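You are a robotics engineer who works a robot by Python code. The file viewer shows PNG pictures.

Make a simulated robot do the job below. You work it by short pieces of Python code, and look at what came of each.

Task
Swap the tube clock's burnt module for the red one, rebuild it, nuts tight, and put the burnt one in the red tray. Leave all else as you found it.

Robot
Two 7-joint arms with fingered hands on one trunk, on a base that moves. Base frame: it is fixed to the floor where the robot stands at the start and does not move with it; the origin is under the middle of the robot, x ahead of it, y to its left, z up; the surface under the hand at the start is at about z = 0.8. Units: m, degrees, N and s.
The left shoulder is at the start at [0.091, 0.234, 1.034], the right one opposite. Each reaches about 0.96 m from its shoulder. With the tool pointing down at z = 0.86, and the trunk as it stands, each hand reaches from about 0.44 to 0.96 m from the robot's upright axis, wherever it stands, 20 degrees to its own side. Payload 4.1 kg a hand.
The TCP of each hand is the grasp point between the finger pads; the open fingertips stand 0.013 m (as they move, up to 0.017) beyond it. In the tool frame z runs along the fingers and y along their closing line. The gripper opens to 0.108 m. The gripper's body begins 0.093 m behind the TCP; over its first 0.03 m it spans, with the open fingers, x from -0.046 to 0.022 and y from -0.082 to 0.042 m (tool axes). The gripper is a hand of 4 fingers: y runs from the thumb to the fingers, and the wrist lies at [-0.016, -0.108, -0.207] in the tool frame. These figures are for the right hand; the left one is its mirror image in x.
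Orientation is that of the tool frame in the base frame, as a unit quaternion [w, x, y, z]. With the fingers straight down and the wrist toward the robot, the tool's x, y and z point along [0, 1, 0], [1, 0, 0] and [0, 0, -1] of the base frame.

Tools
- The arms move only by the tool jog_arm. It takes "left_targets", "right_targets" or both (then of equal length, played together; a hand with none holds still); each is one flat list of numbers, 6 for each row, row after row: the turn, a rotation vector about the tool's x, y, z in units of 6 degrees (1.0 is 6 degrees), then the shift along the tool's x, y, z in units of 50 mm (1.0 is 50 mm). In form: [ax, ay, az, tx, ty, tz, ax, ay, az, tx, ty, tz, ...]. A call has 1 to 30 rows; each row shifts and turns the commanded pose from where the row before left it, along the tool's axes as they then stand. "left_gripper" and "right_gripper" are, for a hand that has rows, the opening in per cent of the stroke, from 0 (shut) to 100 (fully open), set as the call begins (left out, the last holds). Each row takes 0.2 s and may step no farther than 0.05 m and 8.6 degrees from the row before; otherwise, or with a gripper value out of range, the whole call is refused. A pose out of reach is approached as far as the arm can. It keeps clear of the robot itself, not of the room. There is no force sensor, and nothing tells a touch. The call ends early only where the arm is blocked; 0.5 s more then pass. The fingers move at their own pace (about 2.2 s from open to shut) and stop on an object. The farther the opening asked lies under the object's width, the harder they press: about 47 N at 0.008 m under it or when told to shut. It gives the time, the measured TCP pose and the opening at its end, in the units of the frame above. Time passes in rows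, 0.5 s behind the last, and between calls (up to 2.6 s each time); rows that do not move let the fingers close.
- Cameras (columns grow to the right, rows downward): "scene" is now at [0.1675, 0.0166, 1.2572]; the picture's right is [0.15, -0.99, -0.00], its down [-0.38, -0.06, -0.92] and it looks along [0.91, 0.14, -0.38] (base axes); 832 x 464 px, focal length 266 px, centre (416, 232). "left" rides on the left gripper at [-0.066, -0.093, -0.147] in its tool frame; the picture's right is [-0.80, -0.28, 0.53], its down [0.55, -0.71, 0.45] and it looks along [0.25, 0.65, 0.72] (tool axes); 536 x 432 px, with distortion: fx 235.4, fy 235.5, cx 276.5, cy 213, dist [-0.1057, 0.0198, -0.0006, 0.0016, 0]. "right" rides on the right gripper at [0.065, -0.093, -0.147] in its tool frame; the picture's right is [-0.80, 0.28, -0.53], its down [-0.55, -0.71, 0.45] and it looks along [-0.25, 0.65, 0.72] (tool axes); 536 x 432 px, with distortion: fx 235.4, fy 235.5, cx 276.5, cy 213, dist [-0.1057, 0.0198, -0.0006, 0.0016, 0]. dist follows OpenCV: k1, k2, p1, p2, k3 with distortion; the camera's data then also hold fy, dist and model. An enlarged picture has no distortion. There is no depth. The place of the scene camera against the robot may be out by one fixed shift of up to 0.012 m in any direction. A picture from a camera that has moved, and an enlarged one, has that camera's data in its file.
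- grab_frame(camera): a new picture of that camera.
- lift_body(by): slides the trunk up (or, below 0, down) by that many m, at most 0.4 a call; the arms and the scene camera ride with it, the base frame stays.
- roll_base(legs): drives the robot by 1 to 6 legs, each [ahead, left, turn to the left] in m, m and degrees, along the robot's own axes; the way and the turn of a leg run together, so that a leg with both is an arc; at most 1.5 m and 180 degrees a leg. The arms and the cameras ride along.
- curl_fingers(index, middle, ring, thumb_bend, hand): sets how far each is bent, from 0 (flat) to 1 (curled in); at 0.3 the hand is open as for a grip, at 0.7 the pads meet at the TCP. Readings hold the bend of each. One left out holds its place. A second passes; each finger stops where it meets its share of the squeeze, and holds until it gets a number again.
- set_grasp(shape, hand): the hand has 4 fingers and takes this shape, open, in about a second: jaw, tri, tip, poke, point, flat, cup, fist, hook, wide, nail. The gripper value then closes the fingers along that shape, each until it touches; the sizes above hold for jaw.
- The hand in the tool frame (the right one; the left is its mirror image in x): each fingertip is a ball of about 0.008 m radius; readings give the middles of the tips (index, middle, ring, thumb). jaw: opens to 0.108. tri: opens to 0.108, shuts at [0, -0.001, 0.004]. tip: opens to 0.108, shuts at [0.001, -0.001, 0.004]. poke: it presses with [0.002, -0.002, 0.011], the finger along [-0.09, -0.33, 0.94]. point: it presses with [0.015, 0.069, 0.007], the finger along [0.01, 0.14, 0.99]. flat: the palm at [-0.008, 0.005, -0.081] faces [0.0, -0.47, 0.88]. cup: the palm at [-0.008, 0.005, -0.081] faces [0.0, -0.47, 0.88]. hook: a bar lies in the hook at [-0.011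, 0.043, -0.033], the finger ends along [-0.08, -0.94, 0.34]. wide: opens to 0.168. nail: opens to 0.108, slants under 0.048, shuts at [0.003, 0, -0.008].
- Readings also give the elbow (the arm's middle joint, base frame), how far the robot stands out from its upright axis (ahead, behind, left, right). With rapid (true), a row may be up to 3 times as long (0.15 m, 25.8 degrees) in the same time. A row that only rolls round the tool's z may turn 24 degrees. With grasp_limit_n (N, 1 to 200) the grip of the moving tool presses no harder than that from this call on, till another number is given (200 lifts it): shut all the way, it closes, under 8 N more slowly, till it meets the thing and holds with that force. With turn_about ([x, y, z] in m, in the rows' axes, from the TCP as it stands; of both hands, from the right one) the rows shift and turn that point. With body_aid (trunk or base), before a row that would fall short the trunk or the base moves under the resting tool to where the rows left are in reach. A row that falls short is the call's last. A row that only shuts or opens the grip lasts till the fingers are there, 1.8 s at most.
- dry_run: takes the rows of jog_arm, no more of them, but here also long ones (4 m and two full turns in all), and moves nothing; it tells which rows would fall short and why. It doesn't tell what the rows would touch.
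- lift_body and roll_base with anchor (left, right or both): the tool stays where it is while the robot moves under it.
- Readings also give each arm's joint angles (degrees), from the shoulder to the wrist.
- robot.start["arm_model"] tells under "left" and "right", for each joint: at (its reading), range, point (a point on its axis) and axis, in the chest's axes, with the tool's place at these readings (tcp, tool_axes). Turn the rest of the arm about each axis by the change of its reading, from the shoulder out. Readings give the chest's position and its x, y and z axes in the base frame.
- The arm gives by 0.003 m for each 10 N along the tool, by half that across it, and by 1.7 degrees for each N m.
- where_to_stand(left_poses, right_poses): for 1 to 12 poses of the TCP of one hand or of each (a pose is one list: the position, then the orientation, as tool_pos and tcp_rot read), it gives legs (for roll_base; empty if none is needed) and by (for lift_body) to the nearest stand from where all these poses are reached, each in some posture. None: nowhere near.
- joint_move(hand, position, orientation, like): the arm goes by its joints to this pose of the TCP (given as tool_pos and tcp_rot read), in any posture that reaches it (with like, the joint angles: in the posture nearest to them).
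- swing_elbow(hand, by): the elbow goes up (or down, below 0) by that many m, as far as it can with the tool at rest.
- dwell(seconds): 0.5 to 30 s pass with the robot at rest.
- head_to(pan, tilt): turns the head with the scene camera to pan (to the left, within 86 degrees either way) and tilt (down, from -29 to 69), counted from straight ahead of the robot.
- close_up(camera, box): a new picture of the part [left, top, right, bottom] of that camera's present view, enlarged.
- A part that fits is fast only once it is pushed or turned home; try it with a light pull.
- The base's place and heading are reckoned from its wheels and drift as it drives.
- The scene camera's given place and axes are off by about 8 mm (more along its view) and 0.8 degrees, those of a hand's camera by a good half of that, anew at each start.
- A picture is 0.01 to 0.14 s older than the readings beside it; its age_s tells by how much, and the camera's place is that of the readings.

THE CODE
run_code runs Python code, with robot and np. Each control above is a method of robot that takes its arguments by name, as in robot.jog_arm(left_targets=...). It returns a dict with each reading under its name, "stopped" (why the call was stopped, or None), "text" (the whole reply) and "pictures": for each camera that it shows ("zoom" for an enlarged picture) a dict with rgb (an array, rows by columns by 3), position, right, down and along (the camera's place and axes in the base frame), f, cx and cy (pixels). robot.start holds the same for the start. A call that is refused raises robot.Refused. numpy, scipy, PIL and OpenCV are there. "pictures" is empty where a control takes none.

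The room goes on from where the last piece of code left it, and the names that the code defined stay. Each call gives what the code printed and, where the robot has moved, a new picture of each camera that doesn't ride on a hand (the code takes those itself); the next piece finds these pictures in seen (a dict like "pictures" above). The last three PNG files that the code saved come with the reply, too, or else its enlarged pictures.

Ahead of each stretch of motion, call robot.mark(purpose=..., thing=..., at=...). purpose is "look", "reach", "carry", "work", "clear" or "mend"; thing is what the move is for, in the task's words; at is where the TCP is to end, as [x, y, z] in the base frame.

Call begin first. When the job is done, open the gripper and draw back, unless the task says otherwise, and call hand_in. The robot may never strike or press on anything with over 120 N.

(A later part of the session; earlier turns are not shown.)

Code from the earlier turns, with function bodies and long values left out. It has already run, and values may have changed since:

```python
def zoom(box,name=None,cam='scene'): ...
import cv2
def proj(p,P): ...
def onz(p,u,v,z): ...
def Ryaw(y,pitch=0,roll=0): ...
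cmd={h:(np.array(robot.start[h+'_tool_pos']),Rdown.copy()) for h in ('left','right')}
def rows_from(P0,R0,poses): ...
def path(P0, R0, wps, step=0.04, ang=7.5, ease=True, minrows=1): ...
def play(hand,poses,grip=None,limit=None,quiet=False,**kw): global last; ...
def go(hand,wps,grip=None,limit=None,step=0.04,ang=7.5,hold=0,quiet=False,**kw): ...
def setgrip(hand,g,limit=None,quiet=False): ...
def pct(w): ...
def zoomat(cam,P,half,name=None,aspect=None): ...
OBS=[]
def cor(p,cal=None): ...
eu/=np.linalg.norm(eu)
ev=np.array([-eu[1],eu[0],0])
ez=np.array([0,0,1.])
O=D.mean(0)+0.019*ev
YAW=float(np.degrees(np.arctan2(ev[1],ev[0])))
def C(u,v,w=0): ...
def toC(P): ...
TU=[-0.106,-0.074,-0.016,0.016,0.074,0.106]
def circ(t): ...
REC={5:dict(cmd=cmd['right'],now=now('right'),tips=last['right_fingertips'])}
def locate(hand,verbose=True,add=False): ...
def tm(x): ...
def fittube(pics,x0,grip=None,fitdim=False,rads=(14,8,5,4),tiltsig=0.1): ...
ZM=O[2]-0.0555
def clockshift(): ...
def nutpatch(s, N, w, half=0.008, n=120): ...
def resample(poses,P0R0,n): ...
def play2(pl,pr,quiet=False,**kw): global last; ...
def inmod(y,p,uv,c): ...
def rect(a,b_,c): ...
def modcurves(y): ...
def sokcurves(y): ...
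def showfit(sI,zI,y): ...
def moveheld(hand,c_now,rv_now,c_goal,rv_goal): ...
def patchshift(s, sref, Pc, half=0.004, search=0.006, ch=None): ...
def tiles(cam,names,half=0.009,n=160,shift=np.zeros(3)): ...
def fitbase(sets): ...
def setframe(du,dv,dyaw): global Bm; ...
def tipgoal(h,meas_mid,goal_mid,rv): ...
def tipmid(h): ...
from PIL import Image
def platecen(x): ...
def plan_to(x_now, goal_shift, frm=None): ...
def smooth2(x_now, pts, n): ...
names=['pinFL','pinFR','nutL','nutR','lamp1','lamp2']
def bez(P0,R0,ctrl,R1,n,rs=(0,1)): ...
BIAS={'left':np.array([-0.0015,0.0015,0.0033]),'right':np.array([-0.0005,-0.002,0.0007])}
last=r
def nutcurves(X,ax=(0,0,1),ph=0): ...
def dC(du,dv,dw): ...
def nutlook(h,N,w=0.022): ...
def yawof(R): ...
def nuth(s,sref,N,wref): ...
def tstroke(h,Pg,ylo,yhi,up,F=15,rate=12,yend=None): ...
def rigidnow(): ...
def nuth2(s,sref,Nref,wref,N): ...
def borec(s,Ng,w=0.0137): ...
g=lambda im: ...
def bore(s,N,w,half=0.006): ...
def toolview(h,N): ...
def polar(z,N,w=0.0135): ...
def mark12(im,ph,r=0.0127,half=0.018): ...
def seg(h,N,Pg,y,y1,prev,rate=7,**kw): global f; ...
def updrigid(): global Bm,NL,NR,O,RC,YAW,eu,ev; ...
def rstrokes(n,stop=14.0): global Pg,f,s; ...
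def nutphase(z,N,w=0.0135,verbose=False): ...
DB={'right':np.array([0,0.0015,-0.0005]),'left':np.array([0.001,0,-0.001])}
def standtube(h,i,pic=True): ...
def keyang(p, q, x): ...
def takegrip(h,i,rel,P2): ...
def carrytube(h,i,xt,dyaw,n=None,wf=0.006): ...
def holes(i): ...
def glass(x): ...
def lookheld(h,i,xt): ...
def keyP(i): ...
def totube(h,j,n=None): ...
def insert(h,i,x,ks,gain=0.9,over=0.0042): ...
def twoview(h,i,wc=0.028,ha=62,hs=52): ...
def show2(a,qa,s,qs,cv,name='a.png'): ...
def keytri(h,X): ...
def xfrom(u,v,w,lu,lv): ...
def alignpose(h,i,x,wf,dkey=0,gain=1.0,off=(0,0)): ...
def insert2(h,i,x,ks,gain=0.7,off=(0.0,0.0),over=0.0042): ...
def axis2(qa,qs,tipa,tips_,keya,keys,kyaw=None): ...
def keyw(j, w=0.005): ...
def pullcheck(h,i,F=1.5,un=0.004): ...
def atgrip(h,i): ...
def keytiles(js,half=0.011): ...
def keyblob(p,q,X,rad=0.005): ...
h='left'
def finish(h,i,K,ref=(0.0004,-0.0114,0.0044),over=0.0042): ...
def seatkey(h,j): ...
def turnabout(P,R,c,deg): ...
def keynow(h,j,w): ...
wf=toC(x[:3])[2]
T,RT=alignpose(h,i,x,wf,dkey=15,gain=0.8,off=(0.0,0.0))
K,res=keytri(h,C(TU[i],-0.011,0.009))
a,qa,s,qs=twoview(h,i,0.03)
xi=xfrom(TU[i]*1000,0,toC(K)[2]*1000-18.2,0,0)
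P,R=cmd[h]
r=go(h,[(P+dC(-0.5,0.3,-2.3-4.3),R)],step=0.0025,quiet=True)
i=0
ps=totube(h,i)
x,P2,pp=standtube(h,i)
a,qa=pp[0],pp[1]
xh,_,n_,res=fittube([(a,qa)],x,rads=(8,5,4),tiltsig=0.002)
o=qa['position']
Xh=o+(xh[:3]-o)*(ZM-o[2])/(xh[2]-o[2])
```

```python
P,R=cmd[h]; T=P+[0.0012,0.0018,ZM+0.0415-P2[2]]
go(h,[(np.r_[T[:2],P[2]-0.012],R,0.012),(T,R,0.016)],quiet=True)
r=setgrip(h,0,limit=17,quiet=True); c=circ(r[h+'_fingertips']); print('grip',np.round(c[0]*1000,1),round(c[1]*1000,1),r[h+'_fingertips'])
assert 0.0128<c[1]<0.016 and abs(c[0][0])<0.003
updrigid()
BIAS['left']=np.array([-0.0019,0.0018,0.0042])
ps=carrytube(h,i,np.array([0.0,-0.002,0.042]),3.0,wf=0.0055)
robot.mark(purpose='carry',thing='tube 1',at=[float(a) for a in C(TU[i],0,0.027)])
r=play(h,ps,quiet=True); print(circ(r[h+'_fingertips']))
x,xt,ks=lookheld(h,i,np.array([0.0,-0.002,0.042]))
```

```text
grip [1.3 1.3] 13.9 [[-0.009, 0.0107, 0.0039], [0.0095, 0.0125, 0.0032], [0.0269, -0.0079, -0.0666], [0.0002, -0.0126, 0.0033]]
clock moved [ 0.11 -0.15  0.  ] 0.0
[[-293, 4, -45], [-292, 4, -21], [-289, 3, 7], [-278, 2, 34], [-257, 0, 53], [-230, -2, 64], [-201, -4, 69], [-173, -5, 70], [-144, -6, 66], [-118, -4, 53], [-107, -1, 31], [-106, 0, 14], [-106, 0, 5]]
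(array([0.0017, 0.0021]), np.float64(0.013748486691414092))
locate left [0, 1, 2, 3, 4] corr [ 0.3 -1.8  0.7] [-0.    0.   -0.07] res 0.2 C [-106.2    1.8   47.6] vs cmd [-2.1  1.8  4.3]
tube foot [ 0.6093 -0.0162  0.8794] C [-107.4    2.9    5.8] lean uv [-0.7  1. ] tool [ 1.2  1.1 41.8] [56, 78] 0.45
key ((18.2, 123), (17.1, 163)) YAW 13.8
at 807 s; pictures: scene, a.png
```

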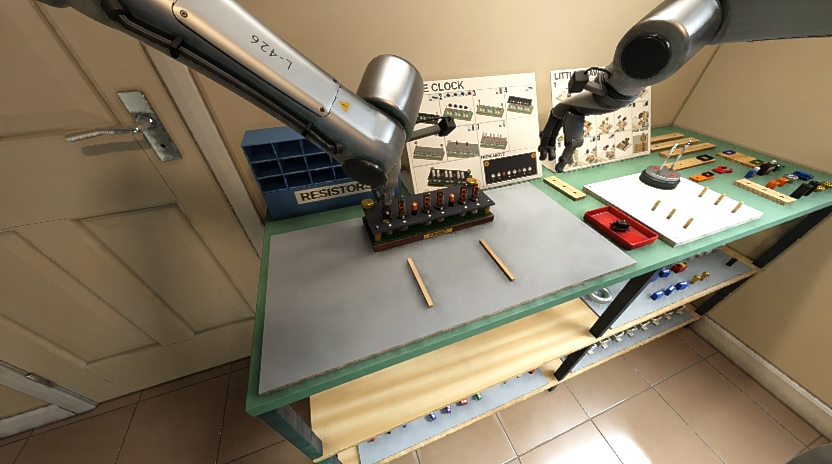

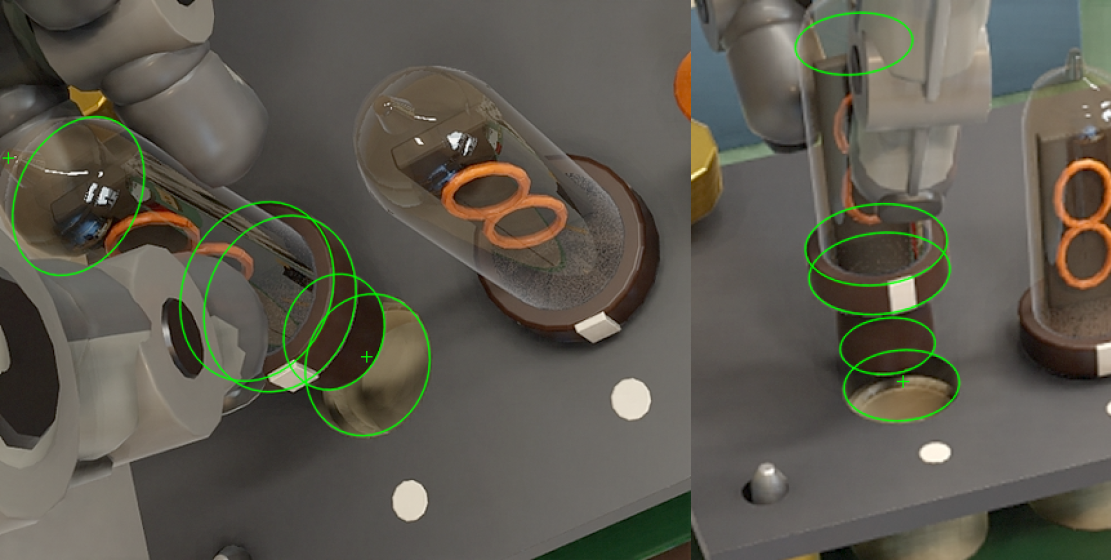

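```python
T,RT=alignpose(h,i,x,0.0015,dkey=YAW+1.5-np.mean([k[0] for k in ks]),gain=1.0,off=(0.0,-0.0002))
robot.mark(purpose='work',thing='press tube 1 home',at=[float(a) for a in C(TU[i],0,0.028)])
ps=path(*cmd[h],[(T,RT)],0.002,2.0,ease=False,minrows=2)+[(T-[0,0,0.0005],RT),(T-[0,0,0.002],RT),(T-[0,0,0.0045],RT)]
r=play(h,ps,quiet=True); print(circ(r[h+'_fingertips']),r[h+'_fingertips']); locate(h)
K,res=keytri(h,C(TU[i],-0.011,0.015)); print('key',np.round(toC(K)*1000,1),res,keynow(h,i,toC(K)[2]*1000-18.2))
for j in (1,2): K2,res=keytri(h,C(TU[j],-0.011,0.0045)); print('ref',j,np.round(toC(K2)*1000,1),res)
a,qa,s,qs=twoview(h,i,0.035); xi=xfrom(TU[i]*1000,0,toC(K)[2]*1000-18.2,0,0); show2(a,qa,s,qs,tm(xi)[1:]+glass(xi))
```

```text
(array([0.0018, 0.002 ]), np.float64(0.013734496158155626)) [[-0.0093, 0.0102, 0.0038], [0.0103, 0.0128, 0.0044], [0.0276, -0.0035, -0.0708], [-0.0005, -0.0115, 0.0028]]
locate left [0, 1, 2, 3, 4] corr [0.5 0.6 1.2] [-0.03 -0.01  0.  ] res 0.2 C [-105.2   -2.3   37.9] vs cmd [-2.5  2.6  3.4]
key [-106.7  -11.9   14. ] [0.0, 0.0] (-4.7, -2.9)
ref 1 [-73.8 -11.7   4.7] [0.0001, 0.0001]
ref 2 [-15.6 -11.3   4.4] [0.0001, 0.0001]
at 809 s; pictures: scene, a.png
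```

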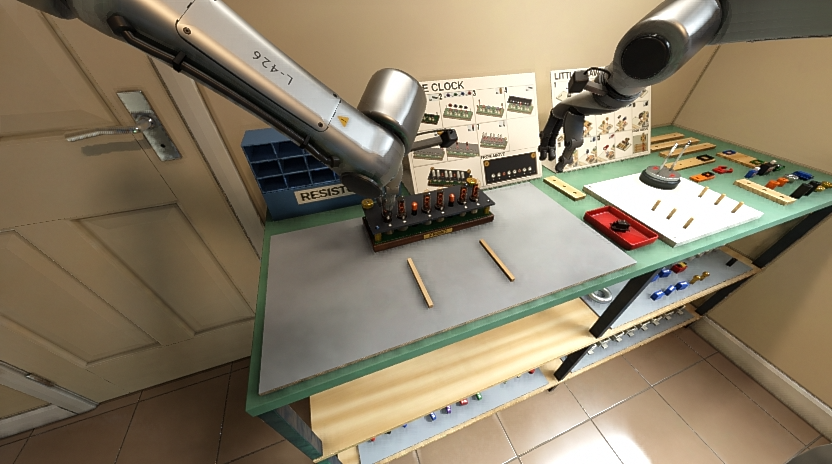

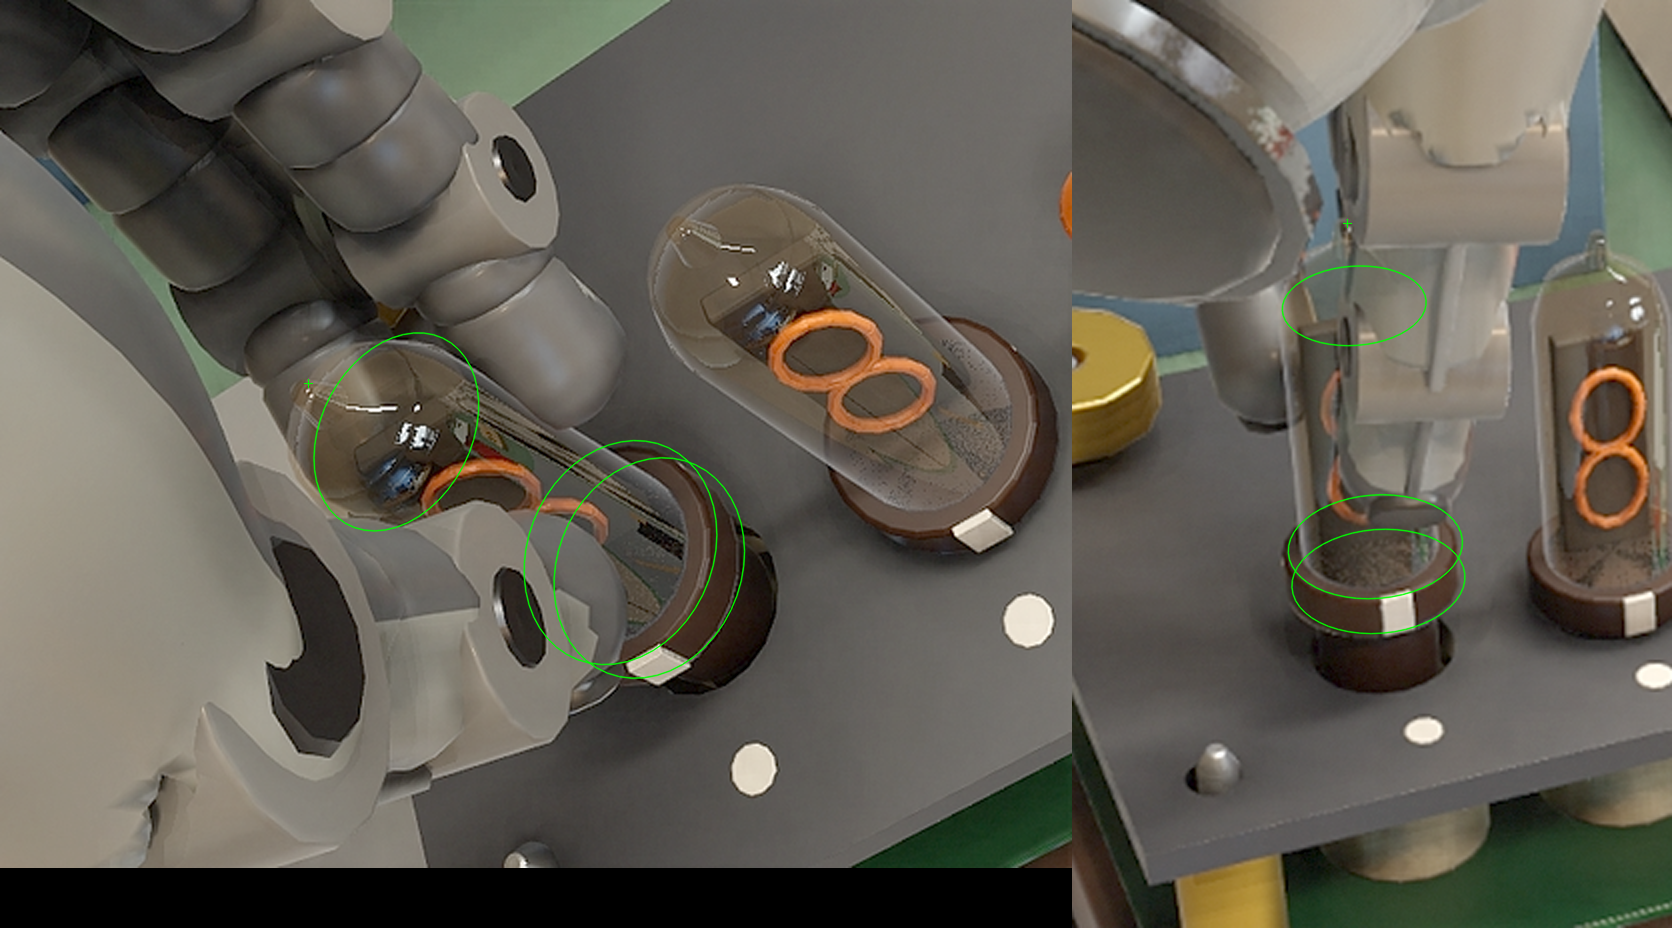

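```python
P,R=cmd[h]; c=C(TU[i],0,0.03)-BIAS[h]; P1,R1=turnabout(P,R,c,2.0); P1=P1+dC(0.8,0.5,0)
go(h,[(P1+dC(0,0,-0.7),R1,0.002),(P1+dC(0,0,-7.2),R1,0.0022)],quiet=True); print(circ(last[h+'_fingertips'])); locate(h)
K,res=keytri(h,C(TU[i],-0.011,0.008)); kk=keynow(h,i,toC(K)[2]*1000-18.2); print('entering',np.round(toC(K)*1000,1),res,kk)
if 0.005<toC(K)[2]<0.0095 and abs(kk[1]-1)<6:
    d=toC(K)[2]*1000-4.4; P,R=cmd[h]
    go(h,[(P+dC(0,0,-d-4.2),R)],step=0.003,quiet=True); print(circ(last[h+'_fingertips'])); locate(h)
    print('pressed',keyw(i),seatkey(h,i))
    if keyw(i)[0]<5.0: sh,s0,s1,z=pullcheck(h,i,un=0.0045)
    print('after',keyw(i),seatkey(h,i))
Image.fromarray(keytiles((0,1,2))).resize((1080,360)).save('a.png')
```

```text
(array([0.0018, 0.002 ]), np.float64(0.013734496158155626))
locate left [0, 1, 2, 3, 4] corr [0.4 0.8 1.9] [ 0.04  0.01 -0.06] res 0.5 C [-103.5   -2.6   31.1] vs cmd [-3.1  1.6  3.8]
entering [-104.7  -12.3    7.4] [0.0001, 0.0001] (3.4, 6.8)
(array([0.0012, 0.0014]), np.float64(0.013665706853518719))
locate left [0, 1, 2, 3, 4] corr [ 0.5 -0.3  1.1] [-0.02 -0.   -0.02] res 0.3 C [-103.5   -1.7   27.5] vs cmd [-2.2  1.8  7.4]
pressed (np.float64(4.23), 6.1) (4.9, 5.5)
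pull: tube rose (-0.12, -0.23, 1.0) grip [1.8 0.9] 15.7 TCP w 33.3
after (np.float64(4.18), 4.7) (3.8, 4.2)
at 814 s; pictures: scene, a.png
```

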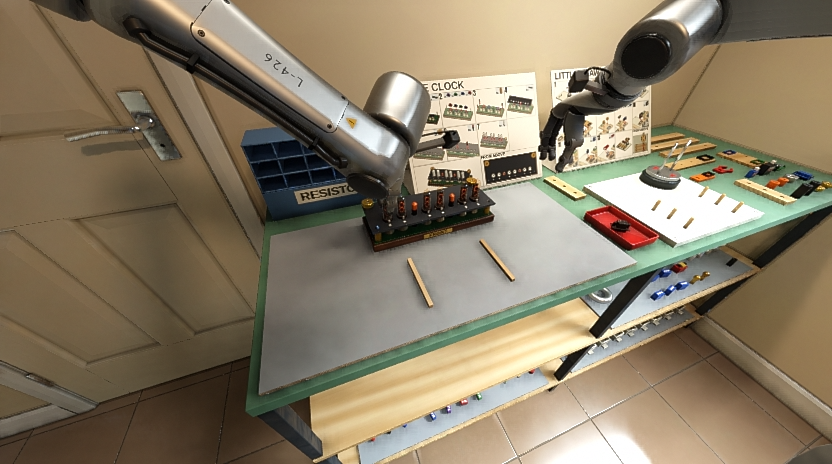

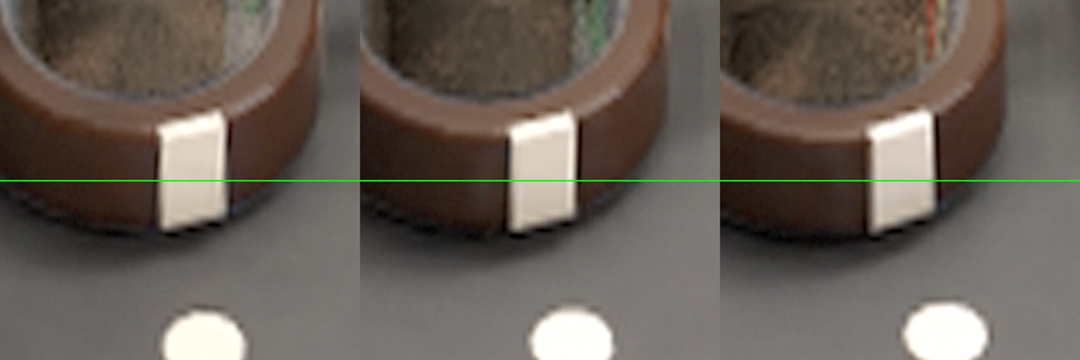

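```python
PL,RL=cmd['left']; HL=C(-0.26,-0.06,0.11)
pl=[(PL,RL)]*2+bez(PL,RL,[np.r_[PL[:2],0.975],np.r_[PL[:2],0.995],HL],Ryaw(10),10,rs=(0.3,1))
print([np.round(toC(p[0])*1000).astype(int).tolist() for p in pl])
robot.mark(purpose='clear',thing='tube clock',at=[float(a) for a in HL])
play('left',pl,grip=pct(0.04),limit=20,quiet=True)
updrigid(); print([keyw(j) for j in range(6)])
s=zoomat('scene',C(0,0.01,0.0),78); Image.fromarray(g(s['rgb'])).resize((1664,928)).save('a.png')
a_,zs=tiles('scene',names); kt=keytiles(range(6)); Image.fromarray(np.vstack([cv2.resize(a_,(1440,240)),kt])).save('b.png')
print([(k,o[1],o[0].get('cam')) for k,o in enumerate(OBS)][:60])
```

```text
[[-101, 0, 30], [-101, 0, 30], [-101, 0, 42], [-102, 0, 65], [-111, -4, 91], [-133, -12, 107], [-159, -22, 112], [-186, -32, 113], [-213, -42, 113], [-236, -51, 112], [-252, -57, 111], [-260, -60, 110]]
clock moved [-0.06 -0.08  0.  ] 0.04
[(np.float64(4.32), 4.6), (np.float64(4.35), 1.9), (np.float64(4.42), 1.8), (np.float64(4.44), 1.4), (np.float64(4.55), 0.3), (np.float64(4.68), 1.5)]
[(0, 'dot0', 'scene'), (1, 'dot1', 'scene'), (2, 'dot2', 'scene'), (3, 'dot3', 'scene'), (4, 'dot4', 'scene'), (5, 'dot5', 'scene'), (6, 'dot0', 'scene'), (7, 'dot1', 'scene'), (8, 'dot2', 'scene'), (9, 'dot3', 'scene'), (10, 'dot4', 'scene'), (11, 'dot5', 'scene'), (12, 'dot0', 'right'), (13, 'dot1', 'right'), (14, 'dot2', 'right'), (15, 'dot3', 'right'), (16, 'dot4', 'right'), (17, 'dot5', 'right'), (18, 'dot4', 'right'), (19, 'dot5', 'right'), (20, 'dot3', 'right'), (21, 'dot4', 'right'), (22, 'dot0', 'right'), (23, 'dot1', 'right'), (24, 'dot2', 'right'), (25, 'nutL', 'scene'), (26, 'nutL', 'scene'), (27, 'nutL', 'right'), (28, 'nutL', 'right'), (29, 'nutR', 'scene'), (30, 'nutR', 'scene'), (31, 'nutR', 'right'),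 (32, 'nutR', 'scene'), (33, 'pinFL', 'scene'), (34, 'pinFL', 'scene'), (35, 'pinFL', 'right'), (36, 'pinFL', 'right'), (37, 'pinFR', 'scene'), (38, 'pinFR', 'scene'), (39, 'pinFR', 'right'), (40, 'pinFR', 'right'), (41, 'pinFR', 'scene'), (42, 'lamp1', 'scene'), (43, 'lamp1', 'scene'), (44, 'lamp1', 'right'), (45, 'lamp1', 'right'), (46, 'lamp2', 'scene'), (47, 'lamp2', 'scene'), (48, 'lamp2', 'right'), (49, 'lamp2', 'right'), (50, 'lamp2', 'right'), (51, 'plFL', 'scene'), (52, 'plFL', 'scene'), (53, 'plFL', 'right'), (54, 'plFR', 'scene'), (55, 'plFR', 'scene'), (56, 'plFR', 'right'), (57, 'plFR', 'right'), (58, 'plFR', 'scene'), (59, 'dot5', 'right')]
at 818 s; pictures: scene, a.png, b.png
```

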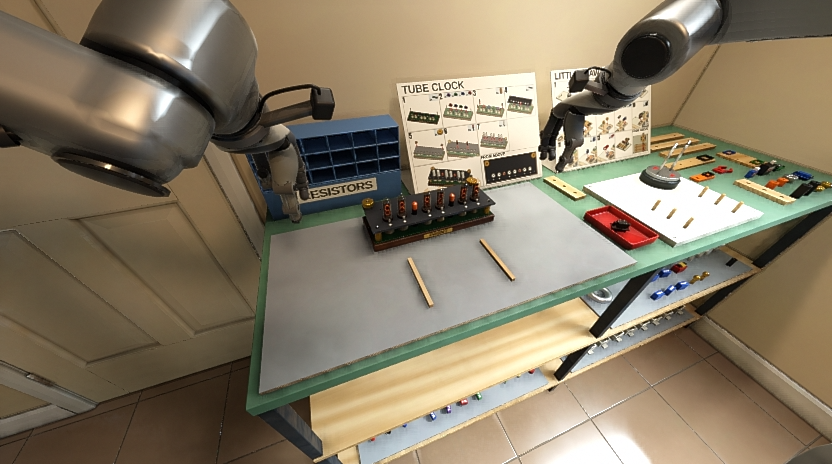

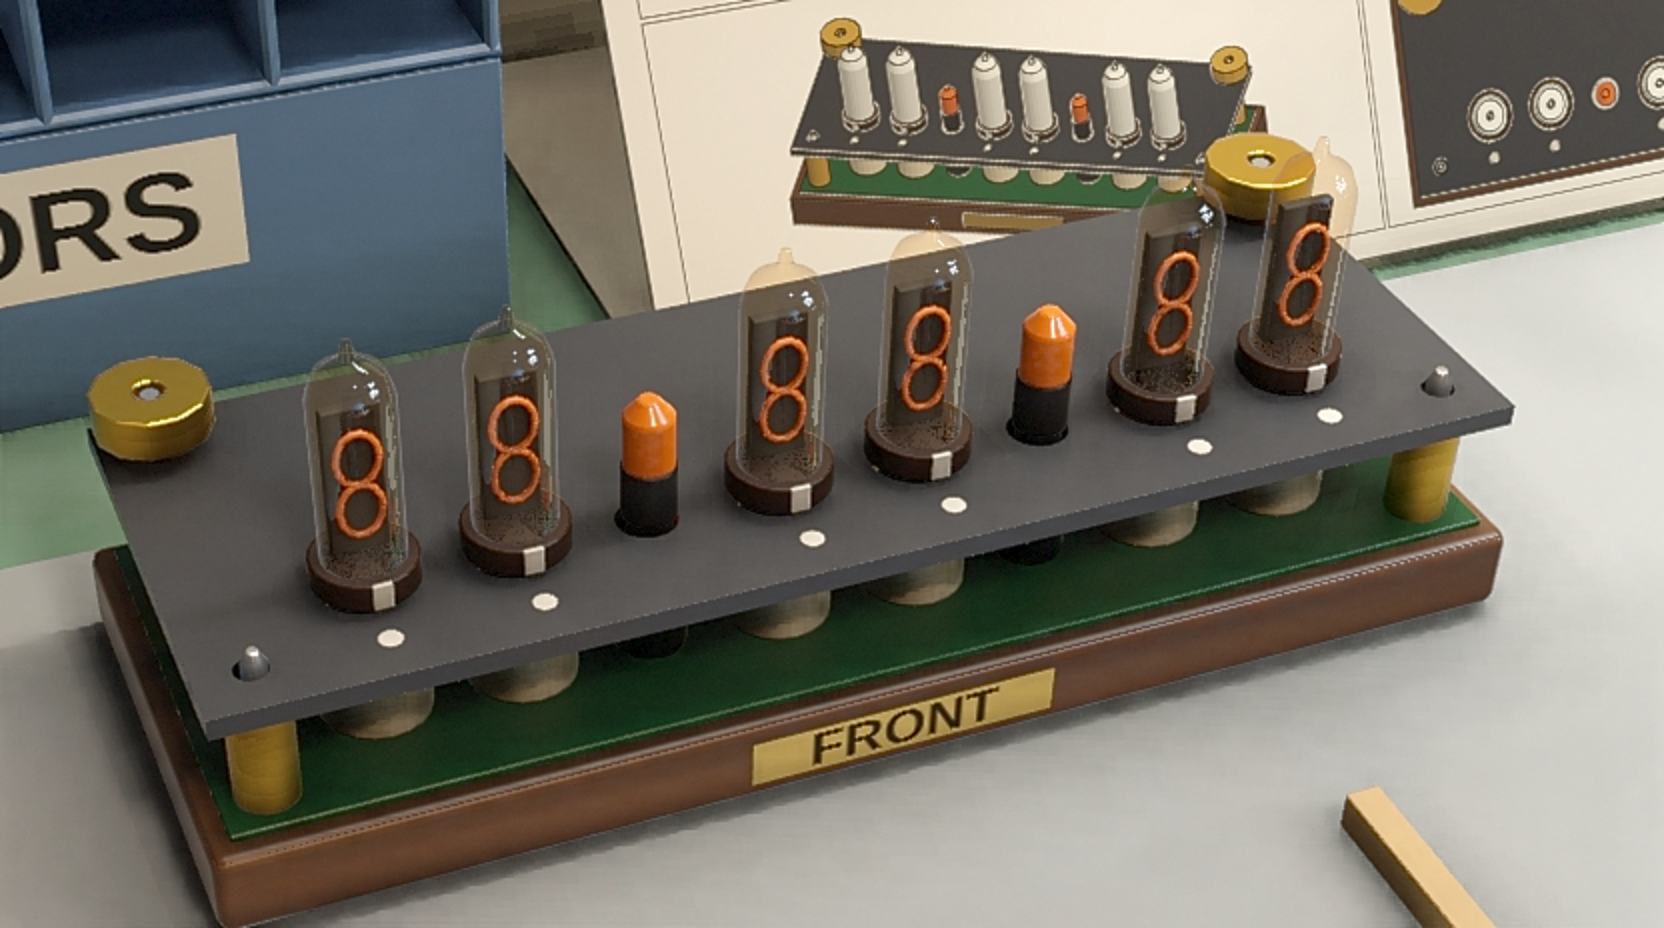

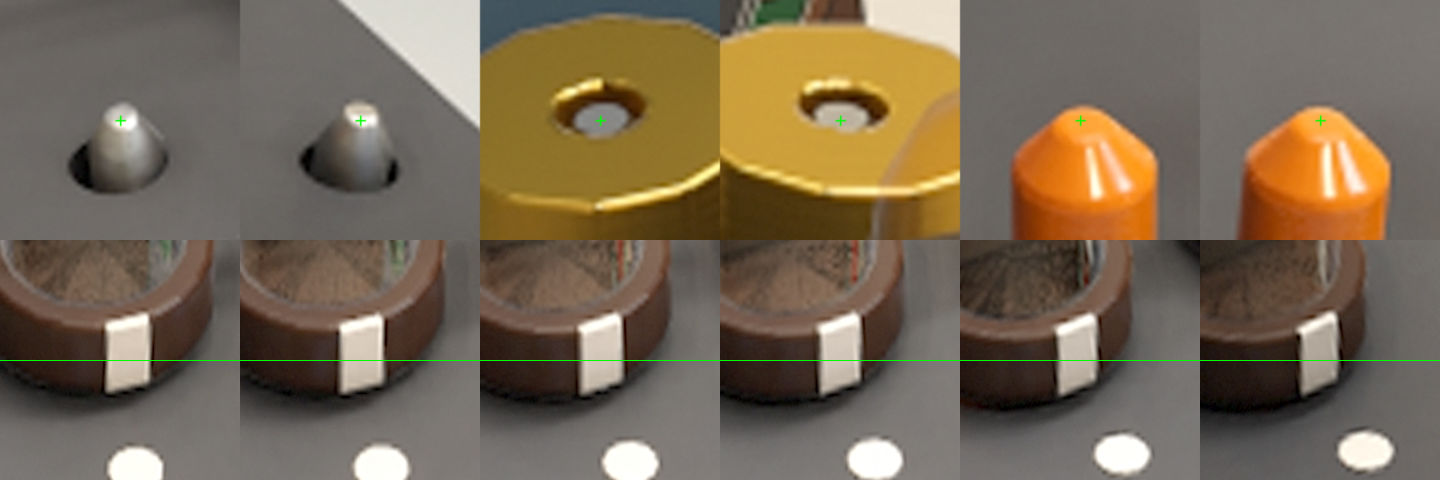

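```python
# old frame from the first dot observations
old=[o for o in OBS[:6]]
D=np.array([onz(cor(o[0]),o[2],o[3],O[2]) for o in old]); e1=D[5]-D[0]; e1/=np.linalg.norm(e1); e2=np.array([-e1[1],e1[0],0]); O0=D.mean(0)+0.019*e2
print('clock total shift mm',np.round((O-O0)*1000,1),'deg',round(YAW-np.degrees(np.arctan2(e2[1],e2[0])),2))
C0=lambda u,v,w:O0+u*e1+v*e2+w*ez
def oldpic(name): return [o[0] for o in OBS if o[1]==name and o[0]['cam']=='scene']
r1,r2=[],[]
for name,p in (('nutL',(-0.1338,0.0618,0.009)),('lamp1',(-0.045,0,0.016)),('lamp2',(0.045,0,0.016)),('nutR',(0.1338,0.0618,0.009))):
    so=max(oldpic(name),key=lambda z:z['f']); sn=zoomat('scene',C(*p),30)
    for lst,s_,X in ((r1,so,C0(*p)),(r2,sn,C(*p))):
        im=g(nutpatch(s_,X,0,0.02,360)).copy()
        for y_ in range(30,360,60): cv2.line(im,(0,y_),(40,y_),(0,255,0),1); cv2.line(im,(160,y_),(200,y_),(0,255,0),1)
        lst.append(im)
Image.fromarray(np.vstack([np.hstack(r1),np.hstack(r2)])).save('a.png')
st=robot.start['pictures']['scene']; st['cam']='scene'; nw=robot.grab_frame(camera='scene')['pictures']['scene']; nw['cam']='scene'
def bird(p):
    us=np.linspace(-0.42,0.80,1220); vs=np.linspace(0.22,-0.30,520); X=O+us[None,:,None]*eu+vs[:,None,None]*ev; X[...,2]=ZM+0.003
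    uv=proj(cor(p),X.reshape(-1,3)).reshape(520,1220,2).astype(np.float32)-0.5; return cv2.remap(p['rgb'],uv[...,0],uv[...,1],cv2.INTER_CUBIC)
Image.fromarray(np.vstack([bird(st),bird(nw)])).save('b.png')
z=zoom([570,195,675,254]); Image.fromarray(g(z['rgb'])).save('c.png')
```

```text
clock total shift mm [-0.5 -0.6  0. ] deg 1.24
at 818 s; pictures: a.png, b.png, c.png
```

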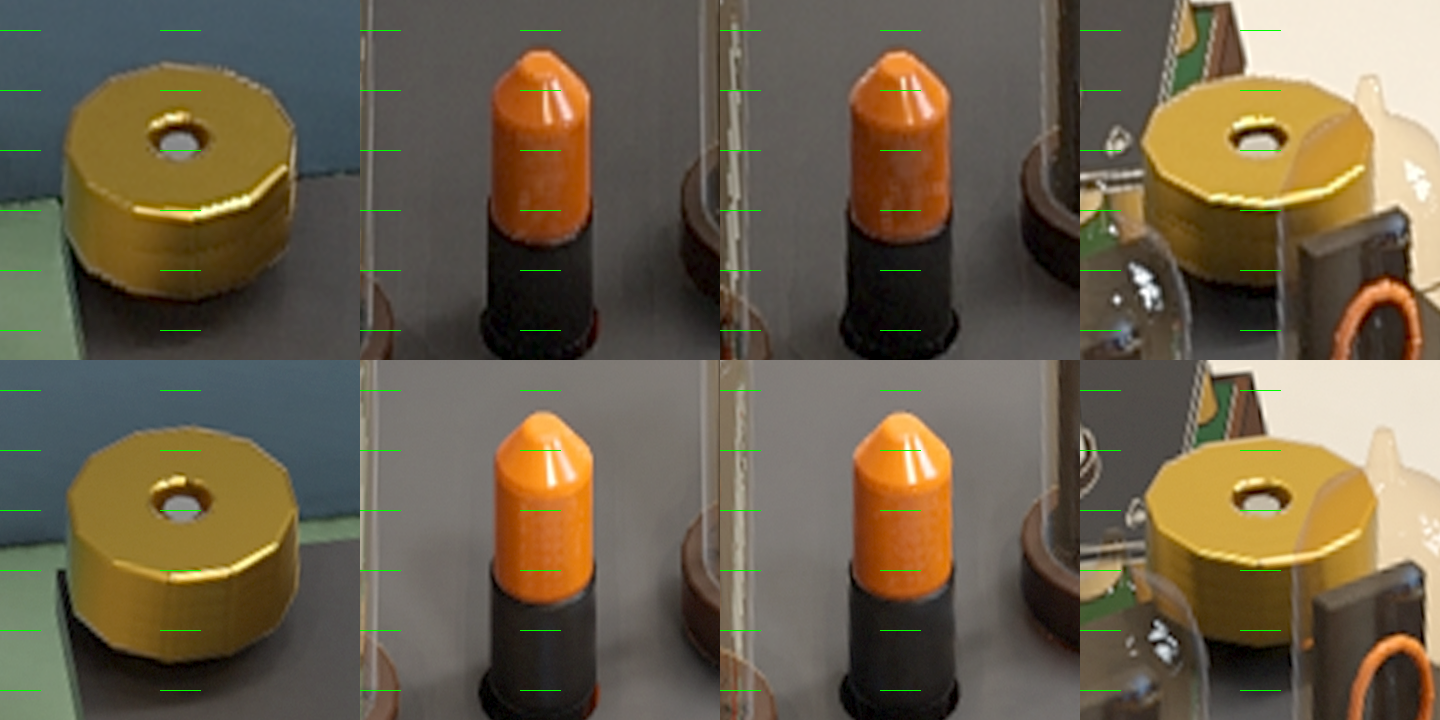

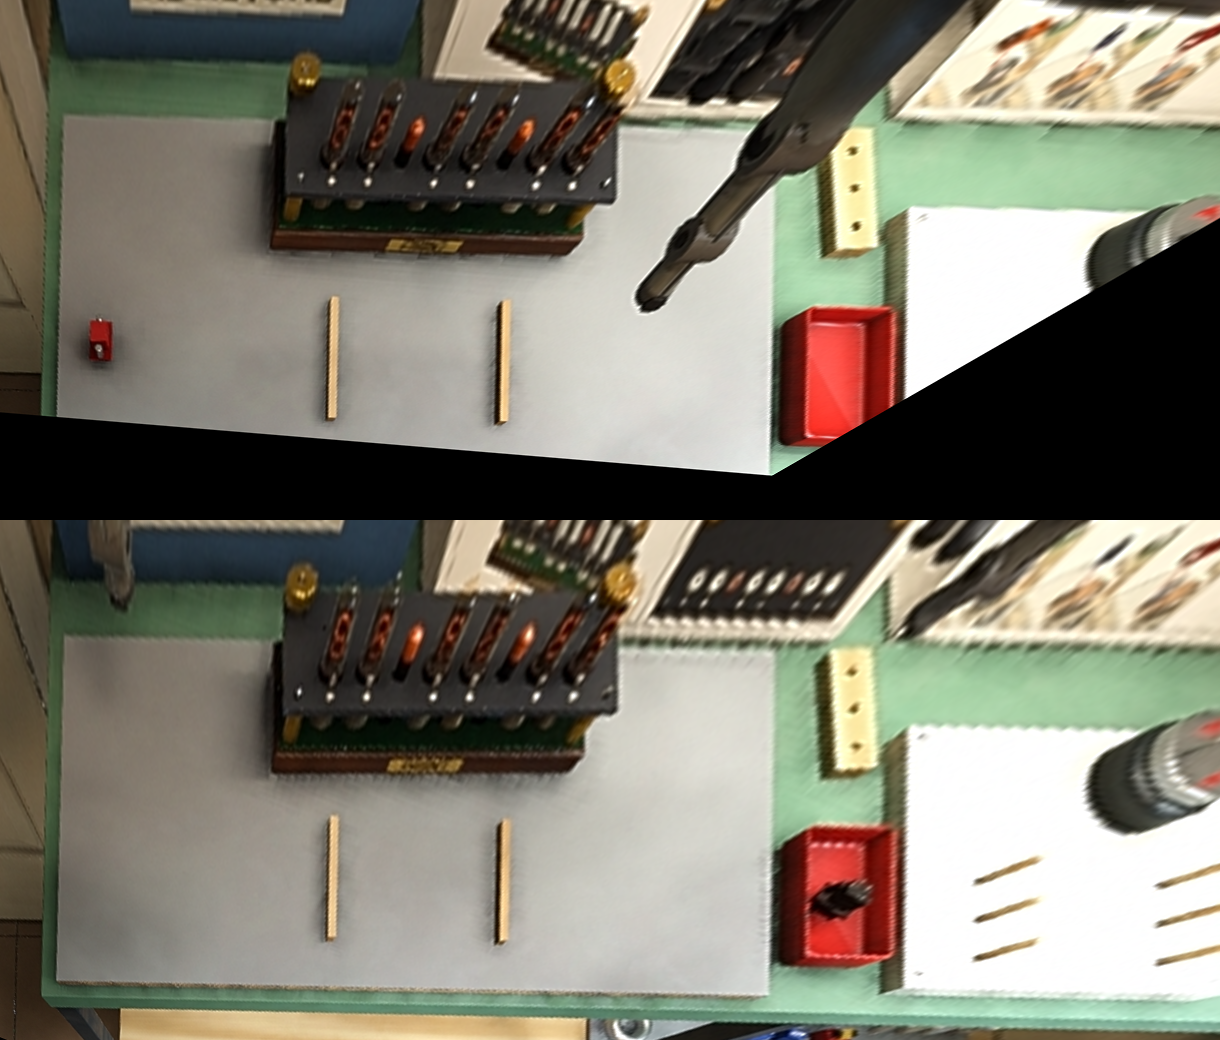

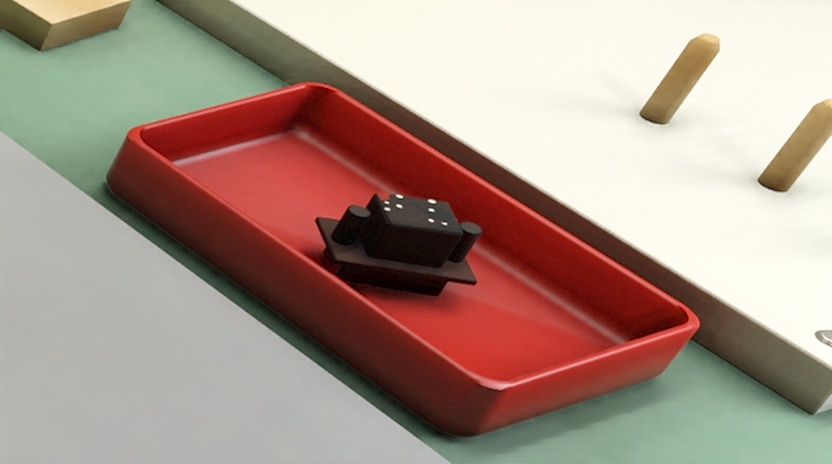

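```python
wl=[(cmd['left'][0]+dC(-10,-30,40),cmd['left'][1])]; wr=[(cmd['right'][0]+dC(10,-50,45),cmd['right'][1])]
pl,pr=path(*cmd['left'],wl,0.01),path(*cmd['right'],wr,0.0125)
n=max(len(pl),len(pr)); pl,pr=resample(pl,cmd['left'],n),resample(pr,cmd['right'],n)
t=robot.dry_run(left_targets=rows_from(*cmd['left'],pl),right_targets=rows_from(*cmd['right'],pr))['text']; print(t[:80])
if t.startswith('every row'):
    robot.mark(purpose='clear',thing='tube clock',at=[float(a) for a in wr[0][0]])
    r=play2(pl,pr,quiet=True,left_gripper=100,right_gripper=100); print(r['left_opening'],r['right_opening'])
clockshift(); print([keyw(j) for j in range(6)])
s=zoomat('scene',C(0.1,-0.03,0.0),150); Image.fromarray(g(s['rgb'])).resize((1248,696)).save('a.png')
```

```text
every row is in reach
left fingertips at the last pose, as now bent (base frame)
0.1055 0.1069
clock dots shift uv [(0, [0.1, 0.1]), (1, [0.1, 0.1]), (2, [0.0, 0.1]), (3, [0.0, -0.0]), (4, [0.0, 0.1]), (5, [-0.1, -0.0])]
[(np.float64(4.41), 4.7), (np.float64(4.44), 1.9), (np.float64(4.46), 2.0), (np.float64(4.5), 1.5), (np.float64(4.62), 0.2), (np.float64(4.74), 1.7)]
at 820 s; pictures: scene, a.png
```

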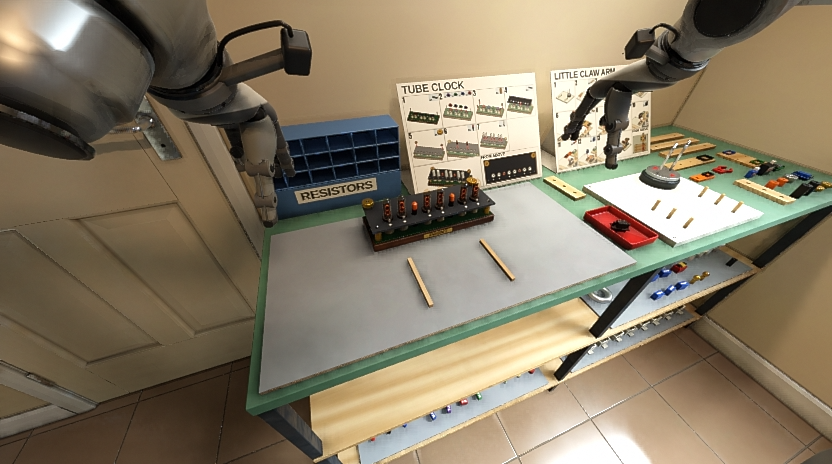

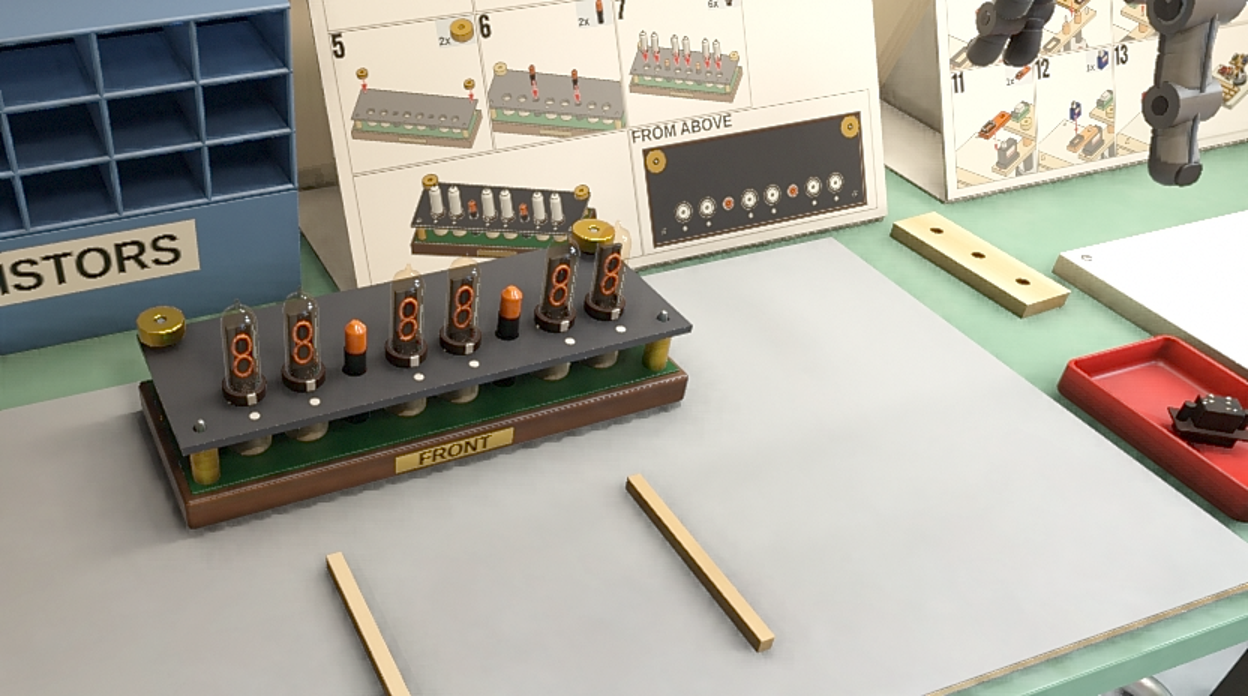

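Request:
hand_in()

```text
Handed in.
```

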